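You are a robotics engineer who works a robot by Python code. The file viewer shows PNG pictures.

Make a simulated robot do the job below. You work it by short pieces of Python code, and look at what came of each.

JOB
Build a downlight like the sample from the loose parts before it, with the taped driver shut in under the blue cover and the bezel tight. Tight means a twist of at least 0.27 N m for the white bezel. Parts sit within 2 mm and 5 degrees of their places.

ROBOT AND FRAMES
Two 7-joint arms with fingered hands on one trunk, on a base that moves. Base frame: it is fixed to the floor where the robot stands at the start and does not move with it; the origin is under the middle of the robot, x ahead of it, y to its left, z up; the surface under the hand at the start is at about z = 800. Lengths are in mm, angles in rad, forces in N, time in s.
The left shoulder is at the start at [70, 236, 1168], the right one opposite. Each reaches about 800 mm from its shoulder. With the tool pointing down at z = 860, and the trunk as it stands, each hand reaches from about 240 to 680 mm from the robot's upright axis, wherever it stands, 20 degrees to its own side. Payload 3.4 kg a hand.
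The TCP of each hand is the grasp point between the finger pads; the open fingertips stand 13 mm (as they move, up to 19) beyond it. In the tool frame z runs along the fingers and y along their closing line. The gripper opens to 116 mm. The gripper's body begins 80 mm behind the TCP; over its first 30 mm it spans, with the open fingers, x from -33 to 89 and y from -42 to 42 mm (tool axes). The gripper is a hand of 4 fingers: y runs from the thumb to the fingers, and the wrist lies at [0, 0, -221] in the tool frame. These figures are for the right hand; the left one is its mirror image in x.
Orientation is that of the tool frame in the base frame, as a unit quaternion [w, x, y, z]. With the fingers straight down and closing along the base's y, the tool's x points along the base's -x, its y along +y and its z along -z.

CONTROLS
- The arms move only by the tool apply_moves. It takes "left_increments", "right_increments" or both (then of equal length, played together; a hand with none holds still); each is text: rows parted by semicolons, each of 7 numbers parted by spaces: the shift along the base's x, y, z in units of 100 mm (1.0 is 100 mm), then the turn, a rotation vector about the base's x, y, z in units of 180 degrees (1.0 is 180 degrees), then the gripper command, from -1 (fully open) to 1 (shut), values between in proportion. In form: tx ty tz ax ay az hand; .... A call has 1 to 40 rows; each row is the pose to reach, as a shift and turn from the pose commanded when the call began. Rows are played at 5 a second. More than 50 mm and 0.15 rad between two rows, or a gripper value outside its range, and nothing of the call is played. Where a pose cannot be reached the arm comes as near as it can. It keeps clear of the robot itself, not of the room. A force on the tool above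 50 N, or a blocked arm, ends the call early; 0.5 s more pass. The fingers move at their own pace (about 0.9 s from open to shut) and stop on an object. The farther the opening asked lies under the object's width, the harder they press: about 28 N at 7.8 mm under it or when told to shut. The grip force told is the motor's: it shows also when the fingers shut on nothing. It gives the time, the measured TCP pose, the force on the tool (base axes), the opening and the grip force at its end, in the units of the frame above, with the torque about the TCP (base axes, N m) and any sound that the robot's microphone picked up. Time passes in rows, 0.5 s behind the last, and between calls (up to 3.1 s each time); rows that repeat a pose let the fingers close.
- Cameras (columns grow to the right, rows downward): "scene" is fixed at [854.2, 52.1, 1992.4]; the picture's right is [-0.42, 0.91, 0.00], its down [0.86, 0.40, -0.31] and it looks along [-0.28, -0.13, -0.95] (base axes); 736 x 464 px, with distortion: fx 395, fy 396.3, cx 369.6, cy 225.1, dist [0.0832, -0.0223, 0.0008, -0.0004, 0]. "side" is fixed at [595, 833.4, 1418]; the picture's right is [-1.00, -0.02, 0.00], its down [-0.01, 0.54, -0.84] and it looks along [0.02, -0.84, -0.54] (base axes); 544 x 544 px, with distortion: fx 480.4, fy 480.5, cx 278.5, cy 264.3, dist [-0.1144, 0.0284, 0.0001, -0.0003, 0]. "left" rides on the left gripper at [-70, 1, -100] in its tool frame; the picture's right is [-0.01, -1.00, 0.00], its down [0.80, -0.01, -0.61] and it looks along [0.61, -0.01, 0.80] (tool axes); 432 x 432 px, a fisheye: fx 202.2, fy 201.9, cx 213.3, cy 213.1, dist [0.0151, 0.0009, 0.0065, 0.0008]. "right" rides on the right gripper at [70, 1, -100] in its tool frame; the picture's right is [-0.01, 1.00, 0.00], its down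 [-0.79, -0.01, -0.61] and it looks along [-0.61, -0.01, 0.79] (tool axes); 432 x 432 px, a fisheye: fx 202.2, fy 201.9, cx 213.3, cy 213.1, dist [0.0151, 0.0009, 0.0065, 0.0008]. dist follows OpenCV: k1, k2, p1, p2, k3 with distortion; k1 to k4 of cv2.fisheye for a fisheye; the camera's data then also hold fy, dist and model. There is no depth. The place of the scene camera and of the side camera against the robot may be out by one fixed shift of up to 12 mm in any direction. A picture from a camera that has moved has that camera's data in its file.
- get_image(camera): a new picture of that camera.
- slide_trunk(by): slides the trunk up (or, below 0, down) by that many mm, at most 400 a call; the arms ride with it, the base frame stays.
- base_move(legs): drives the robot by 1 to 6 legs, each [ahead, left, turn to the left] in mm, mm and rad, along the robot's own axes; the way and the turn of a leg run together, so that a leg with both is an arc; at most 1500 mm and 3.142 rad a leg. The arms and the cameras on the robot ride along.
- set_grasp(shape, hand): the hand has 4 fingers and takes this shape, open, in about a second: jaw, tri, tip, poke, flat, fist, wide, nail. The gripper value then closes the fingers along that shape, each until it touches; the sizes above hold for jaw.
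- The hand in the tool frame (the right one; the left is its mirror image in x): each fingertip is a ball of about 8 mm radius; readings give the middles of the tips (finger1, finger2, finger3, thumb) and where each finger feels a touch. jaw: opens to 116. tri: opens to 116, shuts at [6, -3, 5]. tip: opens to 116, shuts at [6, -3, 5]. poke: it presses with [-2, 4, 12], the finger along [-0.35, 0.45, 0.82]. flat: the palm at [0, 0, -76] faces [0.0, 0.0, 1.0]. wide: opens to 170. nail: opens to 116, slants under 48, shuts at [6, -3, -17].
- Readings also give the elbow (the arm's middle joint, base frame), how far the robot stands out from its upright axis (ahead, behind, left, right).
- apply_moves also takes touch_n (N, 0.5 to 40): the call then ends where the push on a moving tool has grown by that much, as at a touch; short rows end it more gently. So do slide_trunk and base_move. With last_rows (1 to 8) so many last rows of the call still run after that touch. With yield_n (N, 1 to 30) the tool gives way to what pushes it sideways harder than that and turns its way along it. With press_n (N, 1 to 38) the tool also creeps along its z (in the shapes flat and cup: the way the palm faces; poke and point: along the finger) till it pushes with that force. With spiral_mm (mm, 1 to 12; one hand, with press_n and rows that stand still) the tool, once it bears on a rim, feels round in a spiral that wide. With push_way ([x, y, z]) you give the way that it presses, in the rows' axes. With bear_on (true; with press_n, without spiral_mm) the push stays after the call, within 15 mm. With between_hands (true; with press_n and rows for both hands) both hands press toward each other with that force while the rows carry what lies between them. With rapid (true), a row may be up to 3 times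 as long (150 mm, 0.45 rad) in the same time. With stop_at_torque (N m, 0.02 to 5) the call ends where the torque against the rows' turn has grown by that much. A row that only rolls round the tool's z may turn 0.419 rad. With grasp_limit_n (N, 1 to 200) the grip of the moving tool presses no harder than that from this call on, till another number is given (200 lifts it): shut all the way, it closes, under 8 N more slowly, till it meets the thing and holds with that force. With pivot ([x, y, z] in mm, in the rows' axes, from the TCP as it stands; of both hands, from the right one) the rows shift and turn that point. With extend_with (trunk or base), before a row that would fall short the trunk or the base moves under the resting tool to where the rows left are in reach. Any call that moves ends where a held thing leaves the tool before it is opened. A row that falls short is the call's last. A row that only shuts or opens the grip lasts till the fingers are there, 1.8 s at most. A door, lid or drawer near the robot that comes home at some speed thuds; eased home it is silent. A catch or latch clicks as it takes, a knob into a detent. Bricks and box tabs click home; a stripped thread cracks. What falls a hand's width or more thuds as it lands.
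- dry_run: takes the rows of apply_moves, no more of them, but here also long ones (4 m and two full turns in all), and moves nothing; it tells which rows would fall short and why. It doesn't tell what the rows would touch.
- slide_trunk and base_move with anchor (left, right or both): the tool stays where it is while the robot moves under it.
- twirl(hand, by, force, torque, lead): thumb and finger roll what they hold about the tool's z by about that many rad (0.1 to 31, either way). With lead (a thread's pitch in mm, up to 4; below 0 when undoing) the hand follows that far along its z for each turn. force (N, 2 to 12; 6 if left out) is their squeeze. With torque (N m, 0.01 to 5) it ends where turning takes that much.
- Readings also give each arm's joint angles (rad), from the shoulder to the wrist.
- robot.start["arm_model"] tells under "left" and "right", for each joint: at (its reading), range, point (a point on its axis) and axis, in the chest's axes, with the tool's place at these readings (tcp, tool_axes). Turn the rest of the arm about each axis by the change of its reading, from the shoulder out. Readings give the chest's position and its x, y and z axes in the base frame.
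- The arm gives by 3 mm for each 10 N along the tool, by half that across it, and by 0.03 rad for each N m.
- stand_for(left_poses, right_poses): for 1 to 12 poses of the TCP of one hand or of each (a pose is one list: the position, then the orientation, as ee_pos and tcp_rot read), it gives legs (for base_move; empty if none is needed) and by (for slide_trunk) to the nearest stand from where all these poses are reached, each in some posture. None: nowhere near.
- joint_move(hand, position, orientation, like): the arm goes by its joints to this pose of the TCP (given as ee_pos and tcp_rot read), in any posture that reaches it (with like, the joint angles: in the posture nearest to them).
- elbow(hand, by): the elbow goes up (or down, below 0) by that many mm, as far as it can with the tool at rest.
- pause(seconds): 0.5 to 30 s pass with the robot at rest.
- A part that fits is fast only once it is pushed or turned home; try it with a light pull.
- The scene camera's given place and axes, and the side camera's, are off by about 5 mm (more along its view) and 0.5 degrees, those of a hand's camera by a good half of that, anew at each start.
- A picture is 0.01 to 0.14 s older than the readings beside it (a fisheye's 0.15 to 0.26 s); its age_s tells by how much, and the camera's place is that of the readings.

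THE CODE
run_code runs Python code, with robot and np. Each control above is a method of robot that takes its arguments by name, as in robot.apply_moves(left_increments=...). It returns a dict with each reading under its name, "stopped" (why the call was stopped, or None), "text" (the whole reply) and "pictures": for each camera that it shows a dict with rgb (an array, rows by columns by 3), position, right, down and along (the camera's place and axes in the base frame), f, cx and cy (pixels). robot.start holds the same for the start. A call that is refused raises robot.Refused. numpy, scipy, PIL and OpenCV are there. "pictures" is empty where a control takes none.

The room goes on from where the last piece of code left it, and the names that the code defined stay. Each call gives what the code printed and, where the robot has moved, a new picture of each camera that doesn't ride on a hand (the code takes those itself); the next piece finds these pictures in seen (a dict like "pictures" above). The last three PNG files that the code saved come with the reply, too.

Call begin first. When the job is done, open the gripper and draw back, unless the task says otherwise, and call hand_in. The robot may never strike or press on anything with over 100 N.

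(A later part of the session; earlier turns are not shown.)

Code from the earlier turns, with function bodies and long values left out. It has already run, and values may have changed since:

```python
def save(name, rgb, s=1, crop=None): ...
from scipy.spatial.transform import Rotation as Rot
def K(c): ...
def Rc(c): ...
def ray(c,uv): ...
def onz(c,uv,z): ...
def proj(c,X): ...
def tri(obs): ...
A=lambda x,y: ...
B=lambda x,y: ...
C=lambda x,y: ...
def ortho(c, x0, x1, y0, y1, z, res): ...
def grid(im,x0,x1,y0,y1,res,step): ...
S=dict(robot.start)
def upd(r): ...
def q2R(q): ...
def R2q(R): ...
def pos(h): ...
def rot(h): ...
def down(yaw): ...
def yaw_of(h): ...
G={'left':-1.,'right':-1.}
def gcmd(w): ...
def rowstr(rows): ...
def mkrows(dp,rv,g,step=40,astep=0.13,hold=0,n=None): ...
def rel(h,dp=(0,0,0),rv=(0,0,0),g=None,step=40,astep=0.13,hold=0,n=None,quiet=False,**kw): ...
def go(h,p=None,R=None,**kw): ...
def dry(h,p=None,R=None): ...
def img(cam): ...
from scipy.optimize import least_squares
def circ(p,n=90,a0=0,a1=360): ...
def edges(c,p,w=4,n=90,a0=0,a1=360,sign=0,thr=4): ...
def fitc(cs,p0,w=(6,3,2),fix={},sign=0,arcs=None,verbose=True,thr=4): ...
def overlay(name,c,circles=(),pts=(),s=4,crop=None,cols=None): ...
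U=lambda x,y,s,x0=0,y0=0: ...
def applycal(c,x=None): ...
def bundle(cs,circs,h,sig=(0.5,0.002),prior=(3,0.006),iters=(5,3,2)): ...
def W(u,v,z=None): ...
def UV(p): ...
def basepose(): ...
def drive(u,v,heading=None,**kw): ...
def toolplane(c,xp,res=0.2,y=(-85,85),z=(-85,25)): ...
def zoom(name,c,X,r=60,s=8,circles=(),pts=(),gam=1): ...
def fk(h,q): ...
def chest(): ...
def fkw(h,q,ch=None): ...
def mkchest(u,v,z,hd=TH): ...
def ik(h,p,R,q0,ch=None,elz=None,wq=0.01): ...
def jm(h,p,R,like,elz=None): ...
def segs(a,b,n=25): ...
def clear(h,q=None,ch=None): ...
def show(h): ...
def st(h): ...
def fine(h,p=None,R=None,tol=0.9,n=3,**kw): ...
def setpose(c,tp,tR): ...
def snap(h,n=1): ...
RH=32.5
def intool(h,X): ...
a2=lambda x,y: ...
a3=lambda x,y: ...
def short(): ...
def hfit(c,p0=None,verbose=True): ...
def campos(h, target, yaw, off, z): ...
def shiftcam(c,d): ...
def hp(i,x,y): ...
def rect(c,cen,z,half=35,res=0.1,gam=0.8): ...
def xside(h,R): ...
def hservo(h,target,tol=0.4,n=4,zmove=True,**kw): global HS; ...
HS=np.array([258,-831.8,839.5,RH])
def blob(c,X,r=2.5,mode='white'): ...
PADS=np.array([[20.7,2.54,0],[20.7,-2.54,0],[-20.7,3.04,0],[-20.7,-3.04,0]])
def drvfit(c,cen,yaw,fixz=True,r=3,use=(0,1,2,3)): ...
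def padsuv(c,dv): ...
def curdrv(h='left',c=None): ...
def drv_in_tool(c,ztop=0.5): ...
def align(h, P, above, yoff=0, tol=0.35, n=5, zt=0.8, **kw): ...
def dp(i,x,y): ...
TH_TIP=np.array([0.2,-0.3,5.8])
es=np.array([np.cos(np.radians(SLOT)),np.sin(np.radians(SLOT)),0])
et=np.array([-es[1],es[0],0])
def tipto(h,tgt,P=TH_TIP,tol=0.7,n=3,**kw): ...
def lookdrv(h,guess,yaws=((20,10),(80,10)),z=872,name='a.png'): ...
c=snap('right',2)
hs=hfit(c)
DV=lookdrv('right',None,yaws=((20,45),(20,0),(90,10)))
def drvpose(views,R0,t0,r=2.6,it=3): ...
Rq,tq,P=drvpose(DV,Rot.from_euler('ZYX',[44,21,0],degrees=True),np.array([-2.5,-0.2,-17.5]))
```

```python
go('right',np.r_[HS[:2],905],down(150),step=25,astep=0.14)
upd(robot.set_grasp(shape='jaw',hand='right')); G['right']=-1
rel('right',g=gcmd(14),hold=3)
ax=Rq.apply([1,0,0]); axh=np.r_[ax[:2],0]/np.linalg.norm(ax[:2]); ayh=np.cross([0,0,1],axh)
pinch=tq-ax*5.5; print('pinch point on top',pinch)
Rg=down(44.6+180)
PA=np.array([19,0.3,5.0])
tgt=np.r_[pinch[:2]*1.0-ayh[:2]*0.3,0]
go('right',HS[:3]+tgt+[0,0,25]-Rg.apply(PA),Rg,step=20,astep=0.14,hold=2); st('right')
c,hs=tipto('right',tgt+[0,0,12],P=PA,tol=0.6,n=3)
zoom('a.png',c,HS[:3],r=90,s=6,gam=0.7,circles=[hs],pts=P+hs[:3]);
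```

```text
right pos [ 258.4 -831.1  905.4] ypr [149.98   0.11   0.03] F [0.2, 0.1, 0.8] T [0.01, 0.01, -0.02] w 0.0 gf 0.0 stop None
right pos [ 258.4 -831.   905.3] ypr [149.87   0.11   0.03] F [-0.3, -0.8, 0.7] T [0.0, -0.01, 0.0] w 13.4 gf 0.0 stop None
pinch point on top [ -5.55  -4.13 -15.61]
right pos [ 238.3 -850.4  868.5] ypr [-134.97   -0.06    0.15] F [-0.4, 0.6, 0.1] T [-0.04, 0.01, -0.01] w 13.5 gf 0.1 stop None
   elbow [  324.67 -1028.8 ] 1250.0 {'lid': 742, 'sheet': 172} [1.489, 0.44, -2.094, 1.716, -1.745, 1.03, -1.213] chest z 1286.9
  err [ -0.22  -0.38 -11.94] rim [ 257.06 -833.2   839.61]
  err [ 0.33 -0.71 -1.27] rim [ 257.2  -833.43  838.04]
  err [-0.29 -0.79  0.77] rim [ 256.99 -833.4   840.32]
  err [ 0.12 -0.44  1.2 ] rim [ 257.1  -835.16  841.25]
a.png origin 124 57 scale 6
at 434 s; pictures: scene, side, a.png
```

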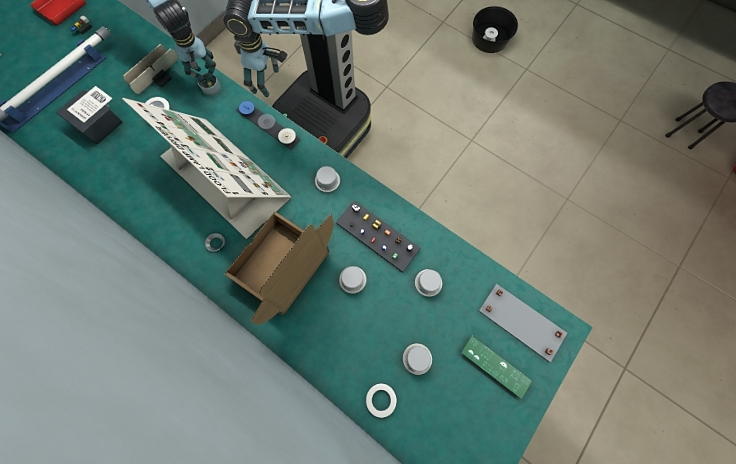

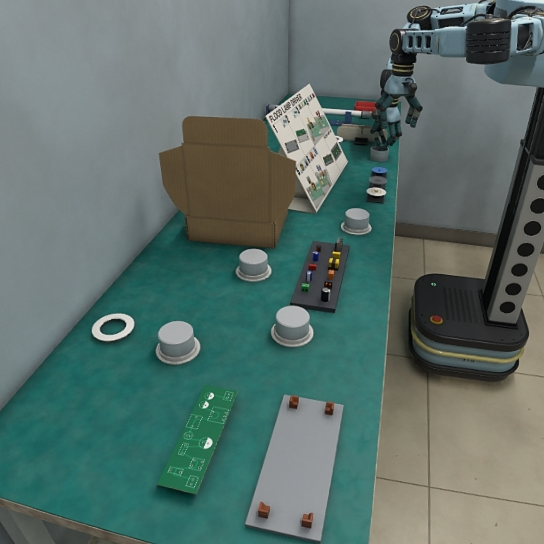

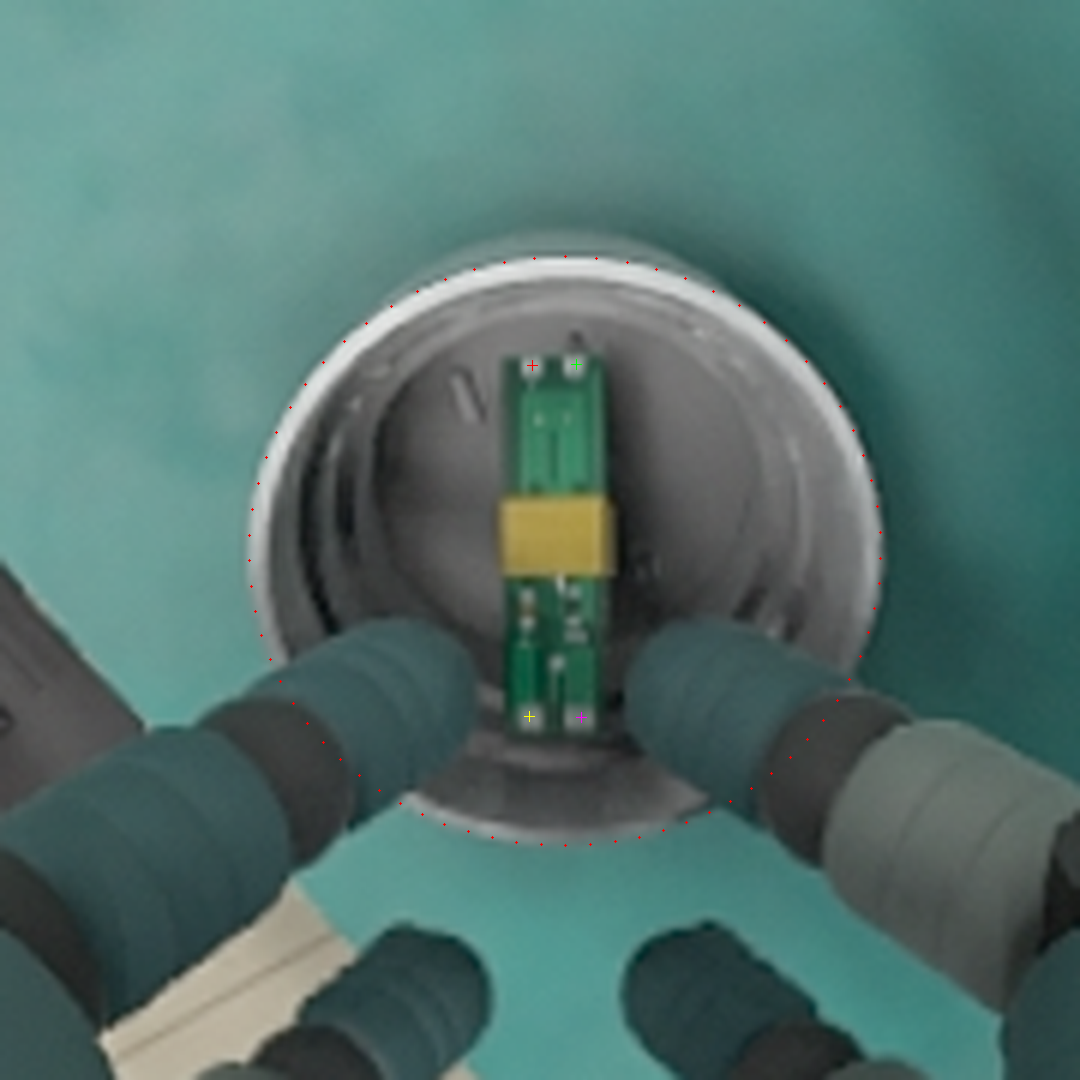

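```python
tgt=np.r_[pinch[:2]-ayh[:2]*0.6,0]
c,hs=tipto('right',tgt+[0,0,-2],P=PA,tol=0.7,n=2,touch_n=2.5)
c,hs=tipto('right',tgt+[0,0,-6.5],P=PA,tol=0.7,n=2,touch_n=2.5); print(S.get('right_touch'),S['right_fingertips'])
rel('right',g=gcmd(9.5),hold=3); print(S.get('right_touch'),S['right_fingertips'])
rel('right',[0,0,-4],step=0.5,touch_n=2.5,hold=1); print(S.get('right_touch'),S['right_fingertips'])
c=snap('right',2); hs=hfit(c); print('A',pos('right')+rot('right').apply(PA)-hs[:3])
zoom('a.png',c,HS[:3],r=90,s=6,gam=0.7,circles=[hs],pts=P+hs[:3]);
```

```text
err [  0.32  -0.65 -12.76] rim [ 257.1  -835.16  841.29]
  err [-0.63  0.34 -1.85] rim [ 255.63 -833.37  839.87]
  err [0.01 0.69 1.15] rim [ 257.09 -833.52  839.2 ]
  err [ 0.02  0.68 -3.38] rim [ 257.09 -833.52  839.17]
  err [-0.26  0.24  0.26] rim [ 255.34 -832.89  839.61]
[[17.1, 27.6, -2.6], None, None, [15.4, -27.7, -1.6]] [[20.0, 13.9, 5.2], [-19.7, 14.8, 5.4], [-18.9, -15.3, 4.9], [19.6, -15.0, 4.5]]
right pos [ 237.7 -852.6  837. ] ypr [-134.97   -0.06    0.15] F [0.9, -0.9, 1.5] T [-0.02, -0.01, 0.02] w 9.6 gf 0.0 stop stopped in row 2 (right hand): the held thing left the tool; the commanded pose is now the measured one
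[[16.1, 9.3, 9.1], None, None, None] [[18.0, 12.0, 4.2], [-19.0, 11.3, 3.5], [-18.9, -11.8, 5.2], [19.4, -12.5, 3.9]]
right pos [ 237.9 -852.5  836.5] ypr [-134.97   -0.21    0.09] F [1.1, 0.2, 2.3] T [-0.02, -0.08, -0.01] w 9.0 gf 0.1 stop stopped in row 6 (right hand): the force on the tool changed by as much as was asked; the commanded pose now lies on the row's line, as far along as the tool got
[[16.0, 9.0, 9.8], None, None, None] [[19.5, 13.2, 5.2], [-18.5, 13.3, 3.9], [-19.1, -12.7, 4.7], [19.3, -13.1, 5.4]]
fit [ 256.07 -834.85  840.33   32.5 ] med px [0.11] [62]
A [-4.51 -4.41 -8.76]
a.png origin 125 69 scale 6
at 439 s; pictures: scene, side, a.png
```

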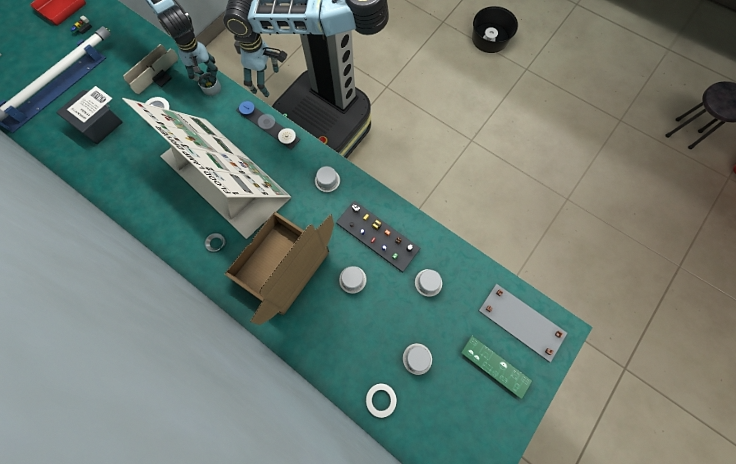

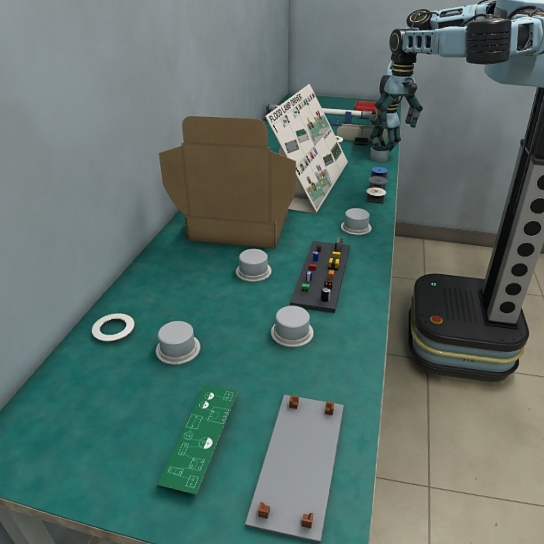

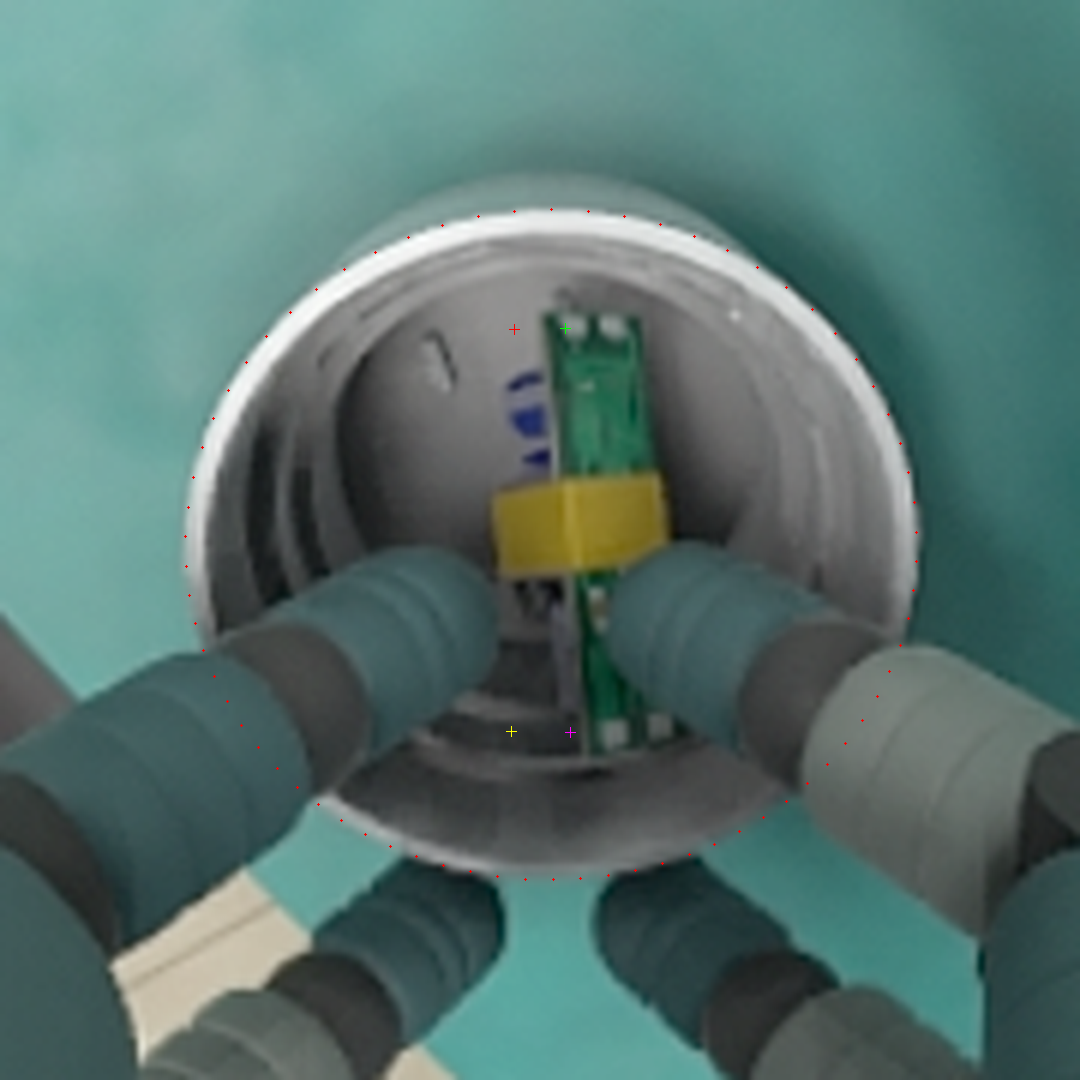

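```python
rel('right',[0,0,30],step=4,hold=1)
rel('right',g=gcmd(70),hold=2,quiet=True)
DV=lookdrv('right',None,yaws=((225,55),(225,5),(170,10),(280,10)),name='tmp.png')
ims=[zoom(None,c,[0,0,-15],r=50,s=7,gam=0.7) for c in DV]
save('a.png',np.vstack([np.hstack(ims[:2]),np.hstack(ims[2:])]))
```

```text
right pos [ 238.4 -851.7  866.1] ypr [-134.97   -0.06    0.15] F [-1.1, 0.0, -0.1] T [0.01, 0.03, 0.04] w 9.1 gf 0.0 stop None
rim [ 255.61 -832.69  840.29]
rim [ 255.47 -833.83  839.29]
rim [ 256.47 -832.26  838.9 ]
rim [ 258.17 -834.09  839.21]
None origin 156 41 scale 6
None origin 154 108 scale 6
None origin 157 101 scale 6
None origin 156 99 scale 6
None origin 166 51 scale 7
None origin 164 118 scale 7
None origin 167 111 scale 7
None origin 166 109 scale 7
at 451 s; pictures: scene, side, a.png
```

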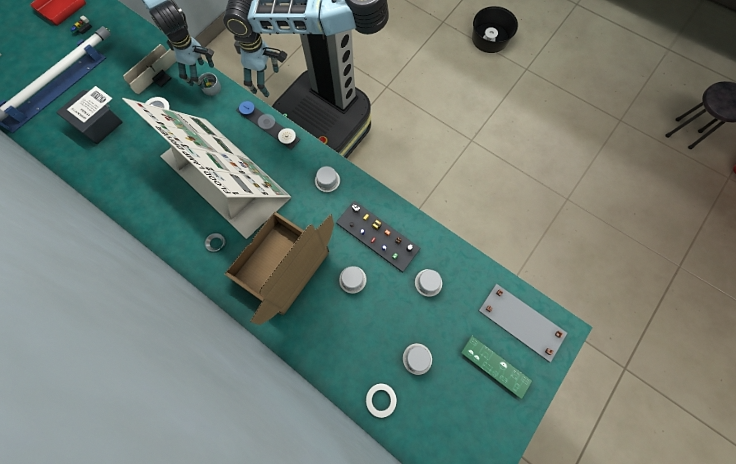

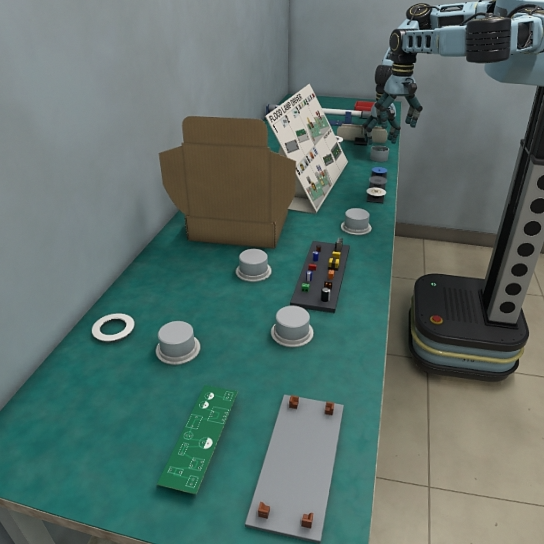

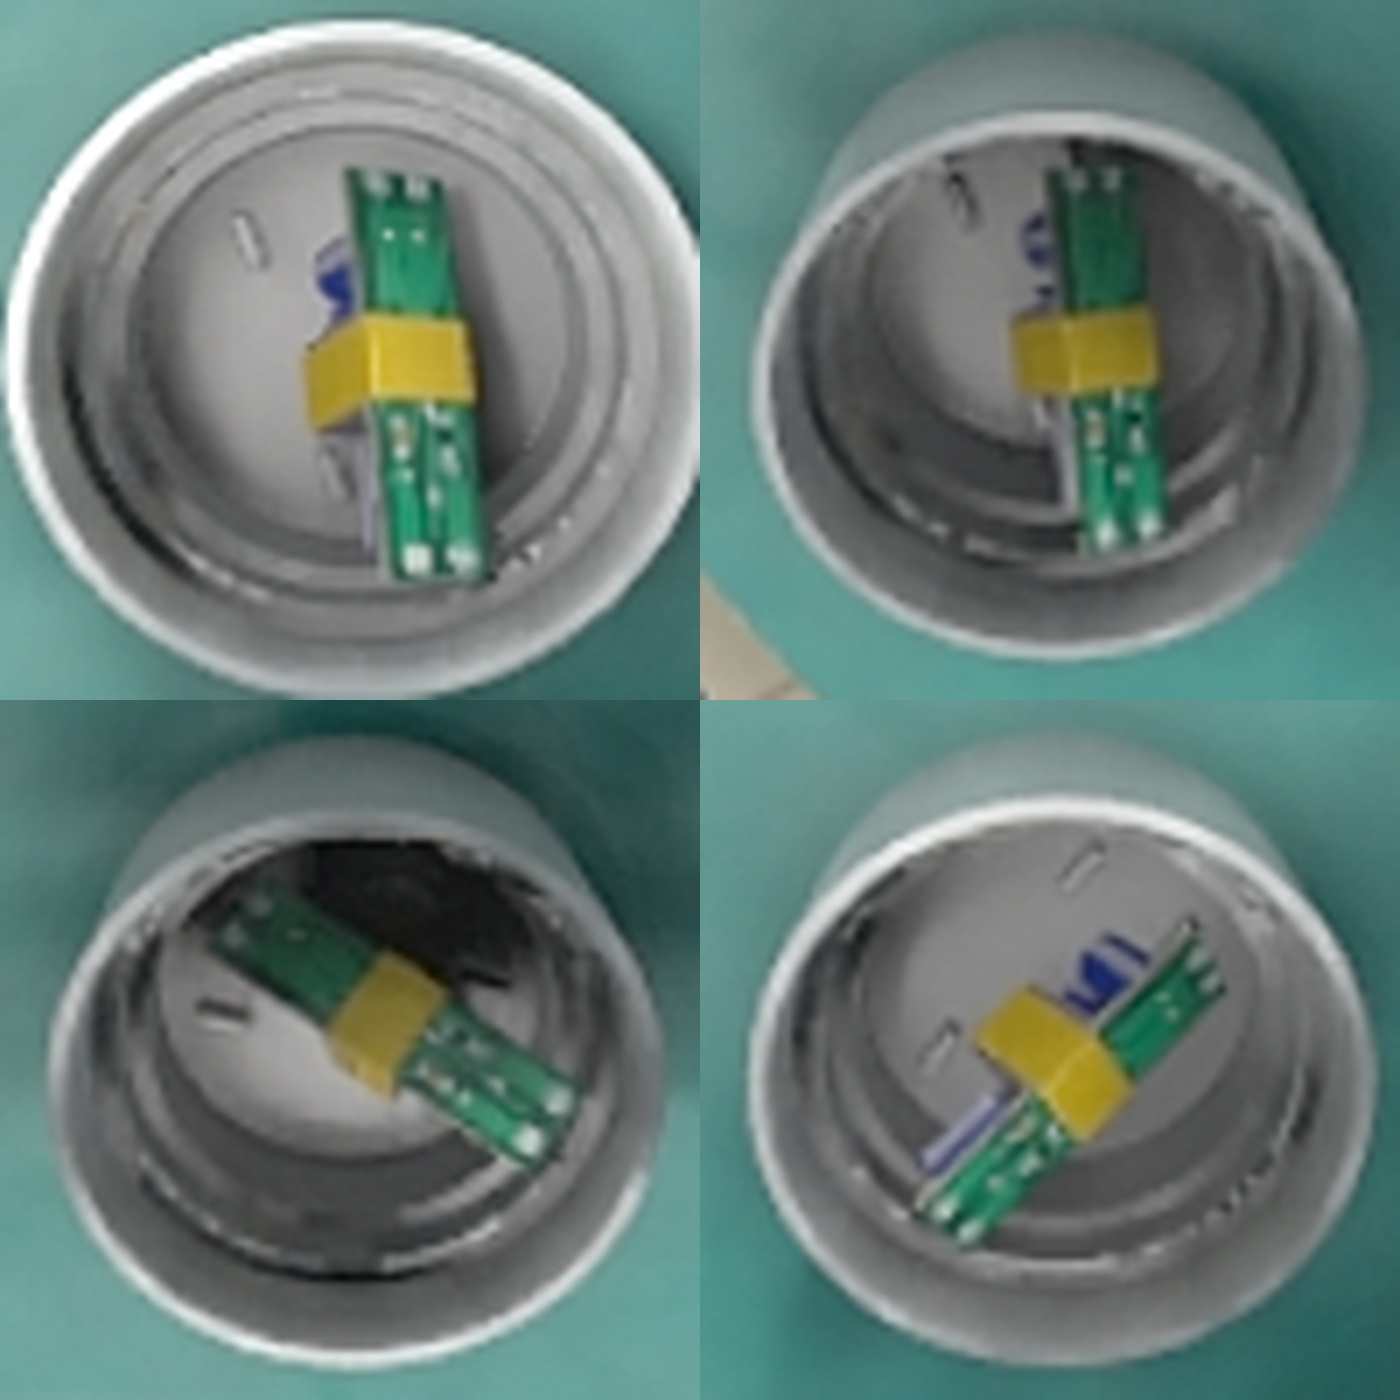

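```python
HS=np.array([256.4,-833.2,839.5,RH])
org=[(166,51),(164,118),(167,111),(166,109)]
def dp(i,x,y): return (DV[i],U(x-700*(i%2),y-700*(i//2),7,*org[i]))
Q=[]
for obs in ([dp(0,376,186),dp(1,1075,181),dp(2,236,935),dp(3,1200,962)],[dp(0,417,189),dp(1,1114,181),dp(2,258,905),dp(3,1211,985)],[dp(0,418,557),dp(1,1105,533),dp(2,528,1138),dp(3,942,1207)],[dp(0,461,555),dp(1,1148,521),dp(2,556,1100),dp(3,971,1228)]):
    X,e=tri(obs); Q.append(X); print(X,np.hypot(*X[:2]),e)
Q=np.array(Q)
R_,_=Rot.align_vectors(Q-Q.mean(0),PADS-PADS.mean(0)); print(R_.as_euler('ZYX',degrees=True))
Rq,tq,P=drvpose(DV,R_,Q.mean(0),r=2.0,it=1)
def corners(Rq,tq,L=22.1,Wd=6.1,H=(0.3,-12.5)):
    for sx in(1,-1):
        for sy in(1,-1):
            for z in H:
                X=Rq.apply([sx*L,sy*Wd,z])+tq; print(sx,sy,z,'s,t,z',np.array([X@es,X@et,X[2]]),'r %.1f'%np.hypot(*X[:2]))
corners(Rq,tq); print('before'); corners(Rot.from_euler('ZYX',[44.64,21.48,-8.65],degrees=True),-1.34*es+1.46*et+[0,0,-17.62])
# tape corners
T=[]
for obs in ([dp(0,305,350),dp(1,1010,322),dp(3,1020,985)],[dp(0,314,430),dp(1,1016,390),dp(3,972,1038)],[dp(0,366,313),dp(1,1073,315),dp(3,1100,1040)],[dp(0,377,398),dp(1,1080,393),dp(3,1051,1098)],[dp(0,467,317),dp(1,1151,309),dp(3,1131,1082)]):
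    X,e=tri(obs); print('tape corner in driver frame',Rq.inv().apply(X-tq),e)
```

```text
[ 14.27  11.13 -23.17] 18.09690848521491 [array([ 0.3, -0.3]), array([0.2, 0.2]), array([-0.1,  0.1]), array([-0.3, -0.3])]
[ 16.86   7.88 -25.02] 18.61590026834779 [array([ 0.1, -0.1]), array([-0.3,  0. ]), array([ 0.2, -0. ]), array([ 0.1, -0. ])]
[-10.25 -17.92  -8.01] 20.64313549761532 [array([-0.4,  0.2]), array([ 0.1, -0.1]), array([0.2, 0. ]), array([0.3, 0. ])]
[ -6.87 -21.51 -10.39] 22.577337406233937 [array([ 0.2, -0. ]), array([-0.2,  0.3]), array([-0.2, -0.3]), array([-0.1,  0. ])]
[50.47 21.45 26.52]
top centre s,t,z [ -2.46  -5.59 -15.42] yaw,pitch,roll [50.28 19.19 35.63] med res 0.18
 near [ 16.61  -9.89 -22.23]  far [-21.53  -1.28  -8.62]
1 1 0.3 s,t,z [ 20.17  -5.79 -19.1 ] r 21.0
1 1 -12.5 s,t,z [ 18.48   2.23 -28.93] r 18.6
1 -1 0.3 s,t,z [ 15.71 -14.95 -25.81] r 21.7
1 -1 -12.5 s,t,z [ 14.02  -6.92 -35.64] r 15.6
-1 1 0.3 s,t,z [-20.55   3.4   -4.57] r 20.8
-1 1 -12.5 s,t,z [-22.24  11.43 -14.4 ] r 25.0
-1 -1 0.3 s,t,z [-25.01  -5.76 -11.29] r 25.7
-1 -1 -12.5 s,t,z [-26.7    2.27 -21.11] r 26.8
before
1 1 0.3 s,t,z [ 19.88   0.82 -26.29] r 19.9
1 1 -12.5 s,t,z [ 14.87   0.45 -38.07] r 14.9
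1 -1 0.3 s,t,z [ 16.71 -10.84 -24.58] r 19.9
1 -1 -12.5 s,t,z [ 11.71 -11.21 -36.36] r 16.2
-1 1 0.3 s,t,z [-19.16  13.78 -10.11] r 23.6
-1 1 -12.5 s,t,z [-24.16  13.41 -21.88] r 27.6
-1 -1 0.3 s,t,z [-22.32   2.12  -8.4 ] r 22.4
-1 -1 -12.5 s,t,z [-27.33   1.75 -20.17] r 27.4
tape corner in driver frame [  4.43   3.74 -15.18] [array([-0.3,  0.6]), array([-0. , -0.1]), array([ 0.6, -0.1])]
tape corner in driver frame [ -4.27   3.65 -14.99] [array([-0.3, -0. ]), array([0.4, 0.2]), array([ 0.1, -0.2])]
tape corner in driver frame [ 5.23  4.62 -0.95] [array([ 0.8, -0.1]), array([-0.5,  0.1]), array([-0.1, -0.1])]
tape corner in driver frame [-3.7   5.27  0.32] [array([ 0.7, -0.7]), array([-0.3,  0.2]), array([-0.6, -0.1])]
tape corner in driver frame [ 5.3  -7.07 -1.09] [array([-0.7,  0.6]), array([-0.1, -0.6]), array([0.4, 0.6])]
at 451 s; pictures: none, as the robot has not moved
```

```python
Rg=down(243)
go('right',np.r_[HS[:2],868],Rg,step=20,astep=0.14,hold=2,g=gcmd(84))
c,hs=tipto('right',[0,0,-2],P=np.array([0,0.3,0]),tol=1.0,n=1,touch_n=3)
c,hs=tipto('right',[0,0,-12],P=np.array([0,0.3,0]),tol=0.8,n=2,touch_n=3)
rel('right',g=gcmd(62),hold=2)
rel('right',g=1,hold=3,grasp_limit_n=12); print(S.get('right_touch'))
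rel('right',[0,0,45],step=8,hold=2)
c=snap('right'); hs=hfit(c,np.r_[pos('right')+[0,0,13],RH]); print(intool('right',hs[:3]))
zoom('a.png',c,hs[:3],r=80,s=6,gam=0.7,circles=[hs]); st('right')
```

```text
right pos [ 255.3 -834.5  868.2] ypr [-117.07    0.     -0.  ] F [-0.3, 0.0, 0.2] T [0.0, -0.03, 0.0] w 84.6 gf 0.2 stop None
  err [  0.08  -0.02 -31.11] rim [ 255.65 -834.66  839.09]
  err [ 0.38 -0.27  0.95] rim [ 256.15 -833.91  840.45]
  err [ 0.38 -0.26 -9.06] rim [ 256.14 -833.9   840.44]
  err [ 0.07 -0.33 -2.12] rim [ 256.24 -834.37  839.08]
  err [-0.1   0.36  1.02] rim [ 256.77 -833.28  839.22]
right pos [ 256.6 -833.3  825.9] ypr [-117.17    0.     -0.  ] F [0.1, -0.6, -0.4] T [0.02, -0.01, 0.0] w 60.6 gf 0.1 stop None
right pos [ 256.6 -833.3  825.7] ypr [-117.17   -0.06   -0.1 ] F [0.4, -1.2, 0.3] T [0.01, 0.0, 0.01] w 47.8 gf 12.2 stop None
[[16.6, 28.9, 5.5], [-15.1, 27.3, 4.4], [-14.8, -25.5, 4.5], [17.9, -26.5, 4.2]]
right pos [ 254.7 -832.9  872.7] ypr [-117.17    0.     -0.  ] F [0.4, 0.8, -1.0] T [-0.01, 0.02, 0.03] w 47.9 gf 11.4 stop None
fit [ 256.02 -832.27  886.8    32.5 ] med px [0.14] [75]
[  1.17   0.88 -14.1 ]
a.png origin 137 134 scale 6
   elbow [  329.72 -1009.92] 1250.5 {'lid': 720, 'sheet': 153} [1.468, 0.368, -2.059, 1.625, -1.716, 1.052, -1.55] chest z 1288.5
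at 461 s; pictures: scene, side, a.png
```

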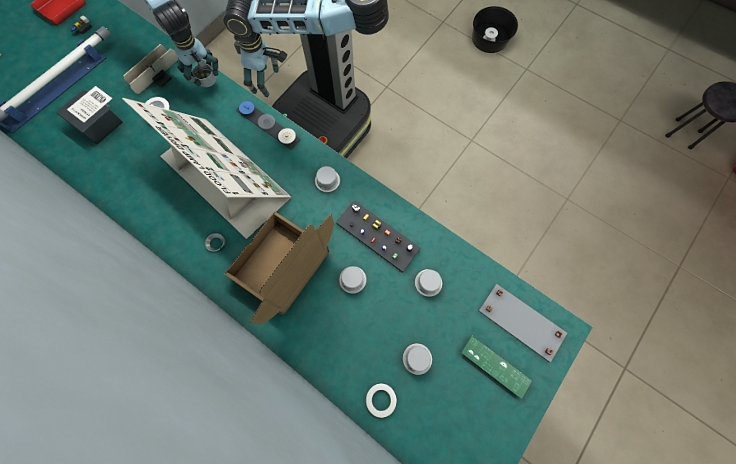

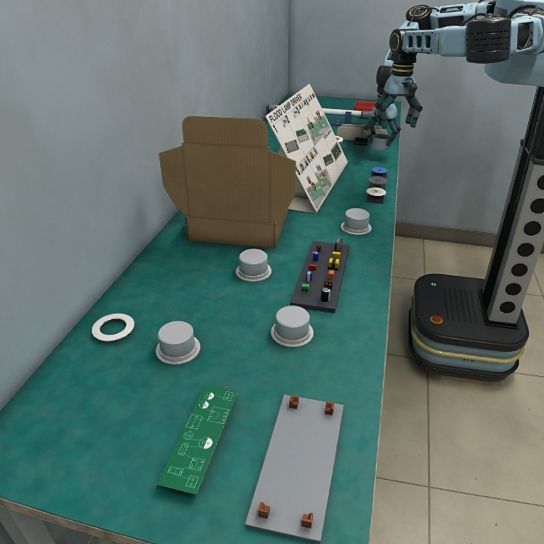

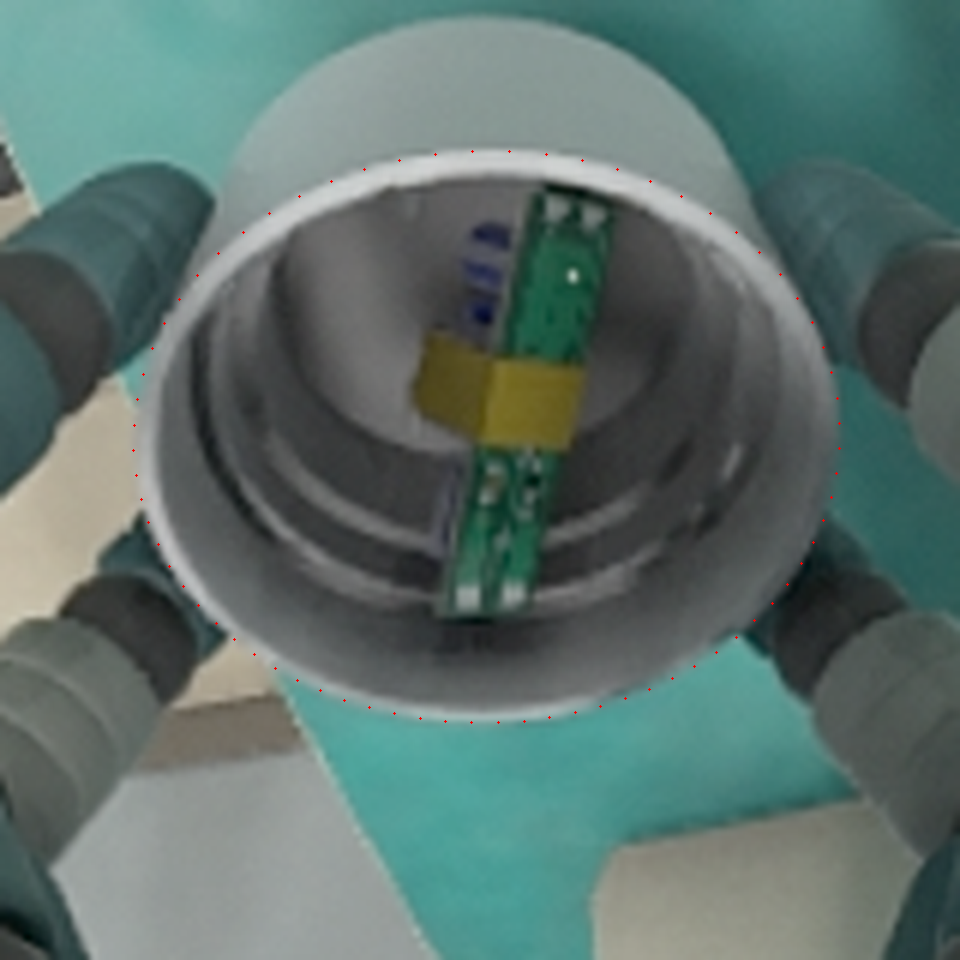

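```python
def tiltR(az,ang,R0):
    d=np.array([np.cos(np.radians(az)),np.sin(np.radians(az)),0]); return Rot.from_rotvec(np.cross([0,0,1],d)*np.radians(ang))*R0
def tapec(c):
    a=c['rgb'].astype(float)[140:260,160:280]; m=(a[...,0]>1.8*a[...,2]+8)&(a[...,1]>1.5*a[...,2]+8)&(a[...,0]>0.85*a[...,1])
    ys,xs=np.nonzero(m); return np.array([xs.mean()+160,ys.mean()+140,len(xs)])
def crop(c): return overlay(None,dict(c,rgb=(255*(c['rgb']/255.)**0.7).astype(np.uint8)),s=3,crop=(147,144,287,264))
t0=tapec(c); print(t0); ims=[crop(c)]
p_hold=pos('right')
for ang in range(9,46,3):
    go('right',p_hold,tiltR(80,ang,Rg),astep=0.03,hold=2,quiet=True)
    c=snap('right'); t1=tapec(c); print(ang,t1,short()); ims.append(crop(c))
    if np.linalg.norm(t1[:2]-t0[:2])>3: break
st('right')
ims=[ims[0]]+ims[-3:]
save('a.png',np.hstack(ims))
```

```text
[219.69 199.43 359.  ]
9 [219.58 199.48 370.  ] []
12 [219.36 199.4  378.  ] []
15 [218.94 199.46 377.  ] []
18 [218.83 199.42 380.  ] []
21 [213.09 198.19 282.  ] []
   elbow [ 340.42 -931.03] 1241.4 {'lid': 647, 'sheet': 154} [1.464, 0.07, -2.122, 1.405, -1.681, 1.36, -1.463] chest z 1288.5
at 468 s; pictures: scene, side, a.png
```

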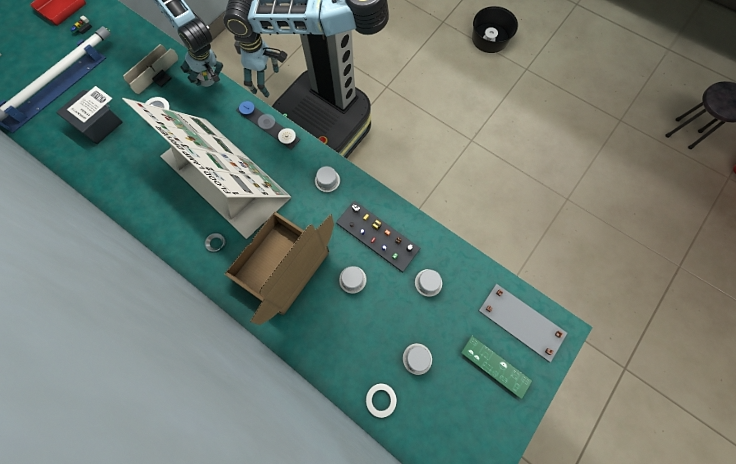

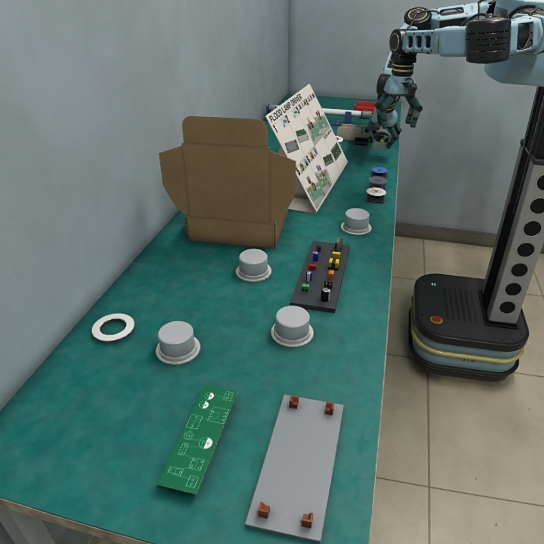

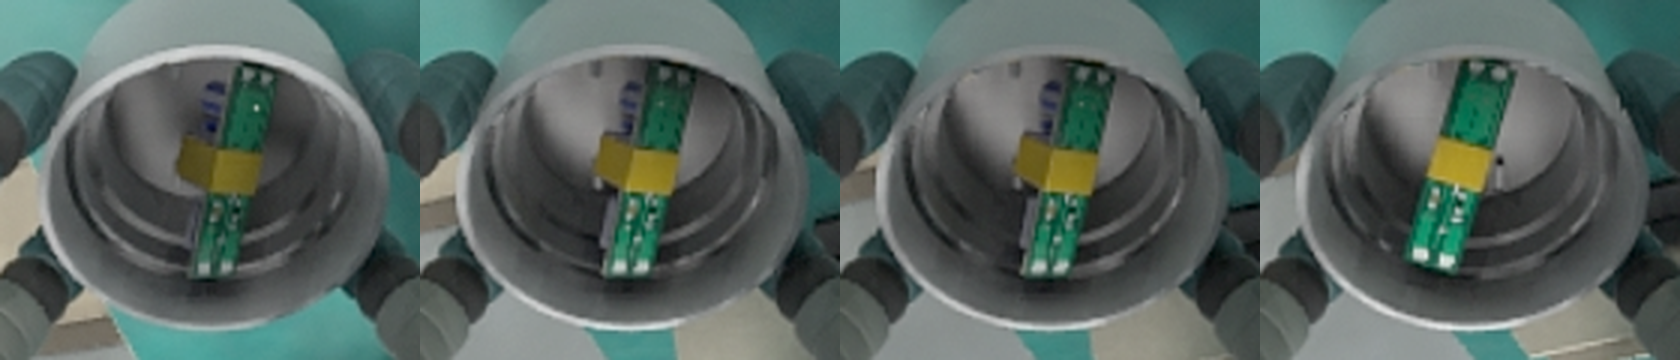

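```python
t0=t1; ims=[crop(c)]
for ang in range(22,48,2):
    go('right',p_hold,tiltR(60,ang,Rg),astep=0.03,hold=2,quiet=True)
    c=snap('right'); t1=tapec(c); print(ang,t1,short()); ims.append(crop(c))
    if np.linalg.norm(t1[:2]-t0[:2])>4: break
st('right'); show('right')
ims=[ims[0]]+ims[-3:]
save('a.png',np.hstack(ims))
```

```text
22 [212.81 198.02 303.  ] []
24 [212.73 197.98 305.  ] []
26 [212.79 197.87 300.  ] []
28 [212.93 197.93 300.  ] []
30 [213.   197.98 304.  ] []
32 [212.88 197.9  310.  ] []
34 [212.73 197.94 309.  ] []
36 [212.75 197.96 310.  ] []
38 [212.71 197.92 311.  ] []
40 [212.73 197.85 317.  ] []
42 [212.72 197.82 313.  ] []
44 [212.76 197.79 314.  ] []
46 [212.79 197.75 307.  ] []
   elbow [ 288.32 -812.  ] 1180.3 {'lid': 565, 'sheet': 147} [1.183, -0.374, -2.159, 0.506, -1.587, 1.789, -1.904] chest z 1286.5
right pos [ 253.4 -833.3  872.1] ypr [-109.42   20.83  -40.22] F [-0.5, -1.1, -0.9] T [0.0, -0.01, 0.05] w 48.2 gf 12.1 stop None
at 489 s; pictures: scene, side, a.png
```

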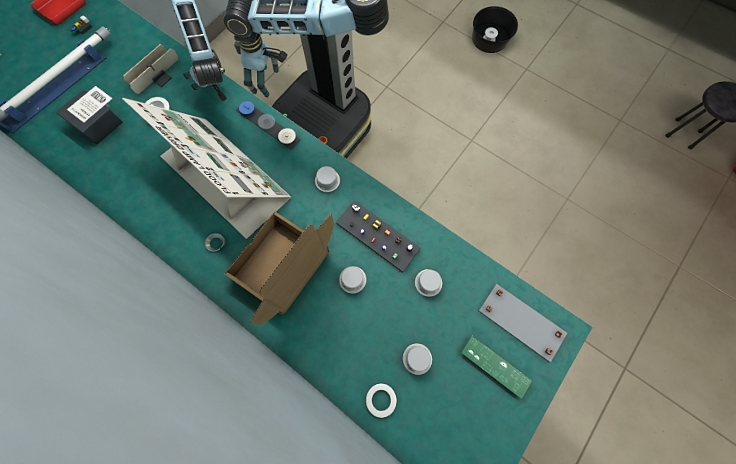

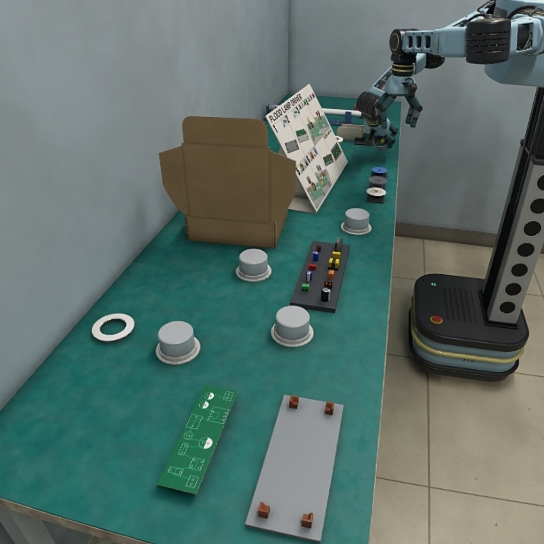

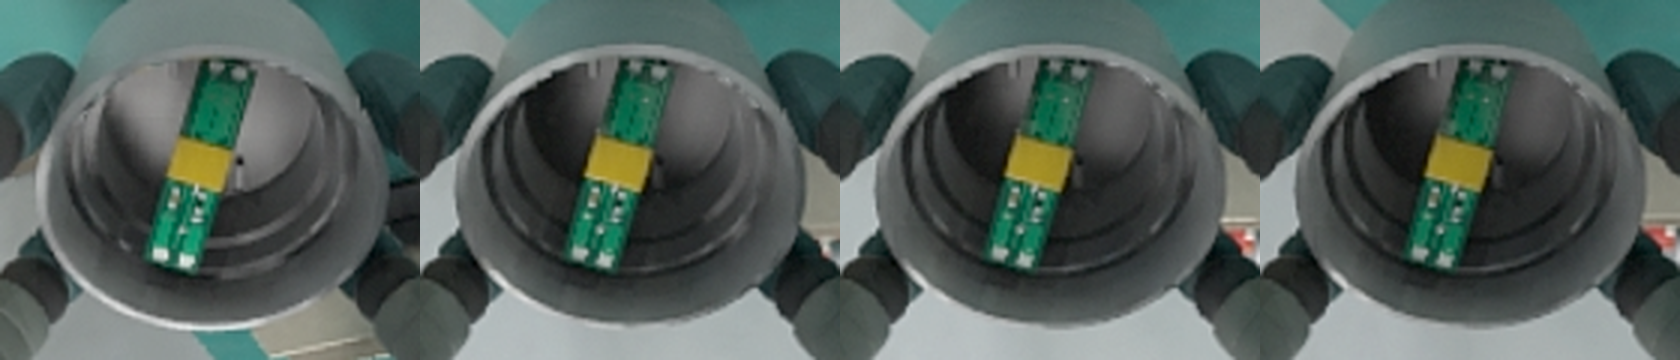

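```python
go('right',p_hold,tiltR(70,15,Rg),astep=0.06,quiet=True)
go('right',p_hold,tiltR(125,15,Rg),astep=0.05,hold=2); st('right')
c=snap('right'); t0=tapec(c); print(t0); ims=[crop(c)]
for ang in range(20,40,2):
    go('right',p_hold,tiltR(125,ang,Rg),astep=0.03,hold=2,quiet=True)
    c=snap('right'); t1=tapec(c); print(ang,t1,short()); ims.append(crop(c))
    if np.linalg.norm(t1[:2]-t0[:2])>2.5: break
st('right'); show('right')
ims=[ims[0]]+ims[-3:]
save('a.png',np.hstack(ims))
```

```text
right pos [ 255.  -833.8  874.1] ypr [-117.77   -8.57  -12.6 ] F [-0.6, -0.1, -1.0] T [-0.02, -0.03, -0.04] w 48.1 gf 11.9 stop None
   elbow [ 335.48 -984.76] 1238.6 {'lid': 695, 'sheet': 152} [1.442, 0.267, -2.066, 1.682, -1.995, 1.241, -1.285] chest z 1287.6
[213.24 197.52 288.  ]
20 [213.36 197.38 292.  ] []
22 [213.31 197.34 288.  ] []
24 [213.49 197.42 288.  ] []
26 [213.47 197.49 290.  ] []
28 [213.45 197.38 287.  ] []
30 [213.37 197.34 287.  ] []
32 [213.26 197.62 289.  ] []
34 [213.16 197.68 288.  ] []
36 [212.88 197.51 293.  ] []
38 [212.94 197.51 291.  ] []
   elbow [ 335.82 -914.32] 1230.3 {'lid': 665, 'sheet': 152} [1.414, 0.012, -2.204, 1.62, -2.187, 1.511, -1.005] chest z 1287.6
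right pos [ 254.9 -833.5  872.8] ypr [-123.11  -20.85  -32.42] F [0.6, -0.1, -0.8] T [-0.01, 0.01, 0.0] w 48.5 gf 12.0 stop None
at 509 s; pictures: scene, side, a.png
```

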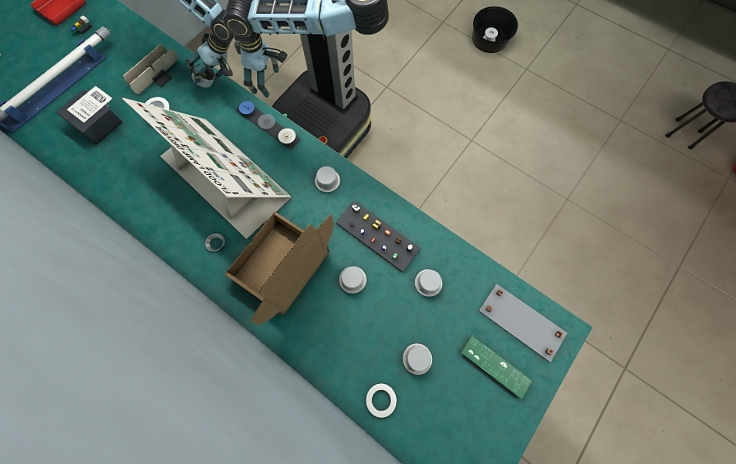

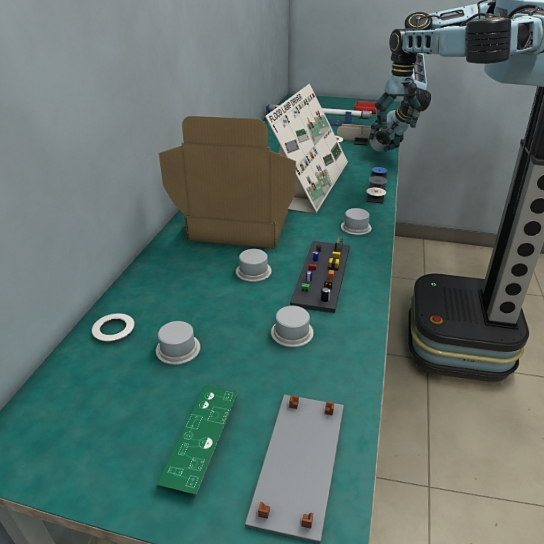

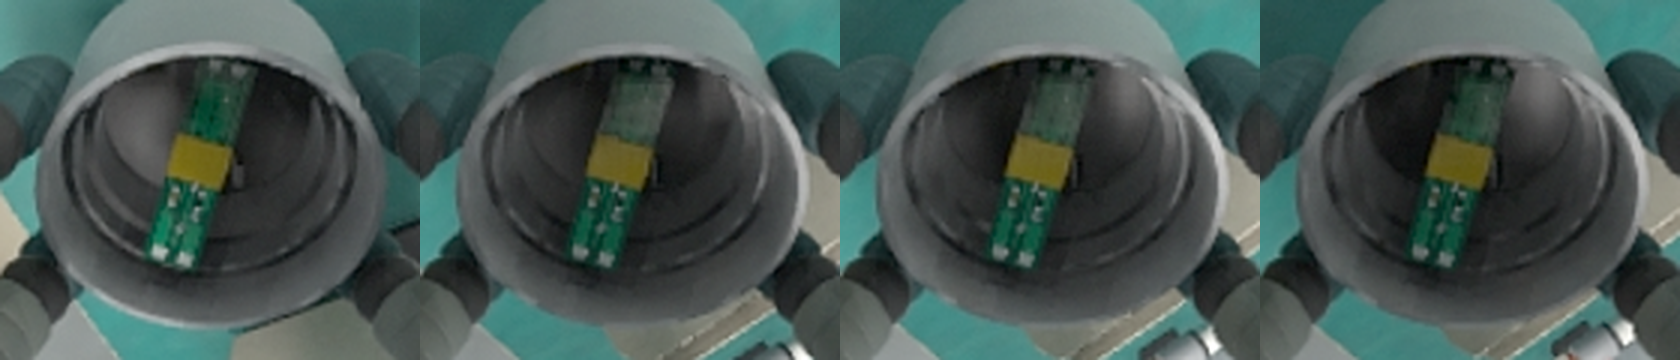

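```python
go('right',p_hold,tiltR(148,25,Rg),astep=0.05,hold=2); st('right')
c=snap('right'); t0=tapec(c); print(t0); ims=[crop(c)]
for ang in range(28,45,2):
    go('right',p_hold,tiltR(148,ang,Rg),astep=0.03,hold=2,quiet=True)
    c=snap('right'); t1=tapec(c); print(ang,t1,short()); ims.append(crop(c))
    if np.linalg.norm(t1[:2]-t0[:2])>2.0: break
st('right'); show('right')
ims=[ims[0]]+ims[-3:]
save('a.png',np.hstack(ims))
```

```text
right pos [ 253.9 -832.   871.6] ypr [-119.47  -20.88  -13.98] F [-0.4, 0.0, -1.1] T [-0.02, 0.0, -0.02] w 48.1 gf 12.0 stop None
   elbow [ 337.39 -982.71] 1244.2 {'lid': 714, 'sheet': 153} [1.466, 0.255, -2.169, 1.824, -2.272, 1.243, -1.005] chest z 1287.6
[213.1  197.27 291.  ]
28 [213.02 197.25 288.  ] []
30 [213.04 196.95 294.  ] []
32 [213.16 196.78 300.  ] []
34 [212.99 196.76 288.  ] []
36 [212.85 196.78 292.  ] []
38 [212.59 196.75 289.  ] []
40 [212.44 196.58 285.  ] []
42 [212.39 196.57 290.  ] []
44 [212.49 196.54 299.  ] []
   elbow [ 332.87 -941.13] 1224.9 {'lid': 719, 'sheet': 152} [1.405, 0.098, -2.293, 1.819, -2.55, 1.496, -0.742] chest z 1287.6
right pos [ 256.2 -832.5  871.5] ypr [-125.54  -36.31  -26.73] F [-0.5, 0.9, -1.2] T [0.02, 0.02, -0.03] w 47.8 gf 12.3 stop None
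at 524 s; pictures: scene, side, a.png
```

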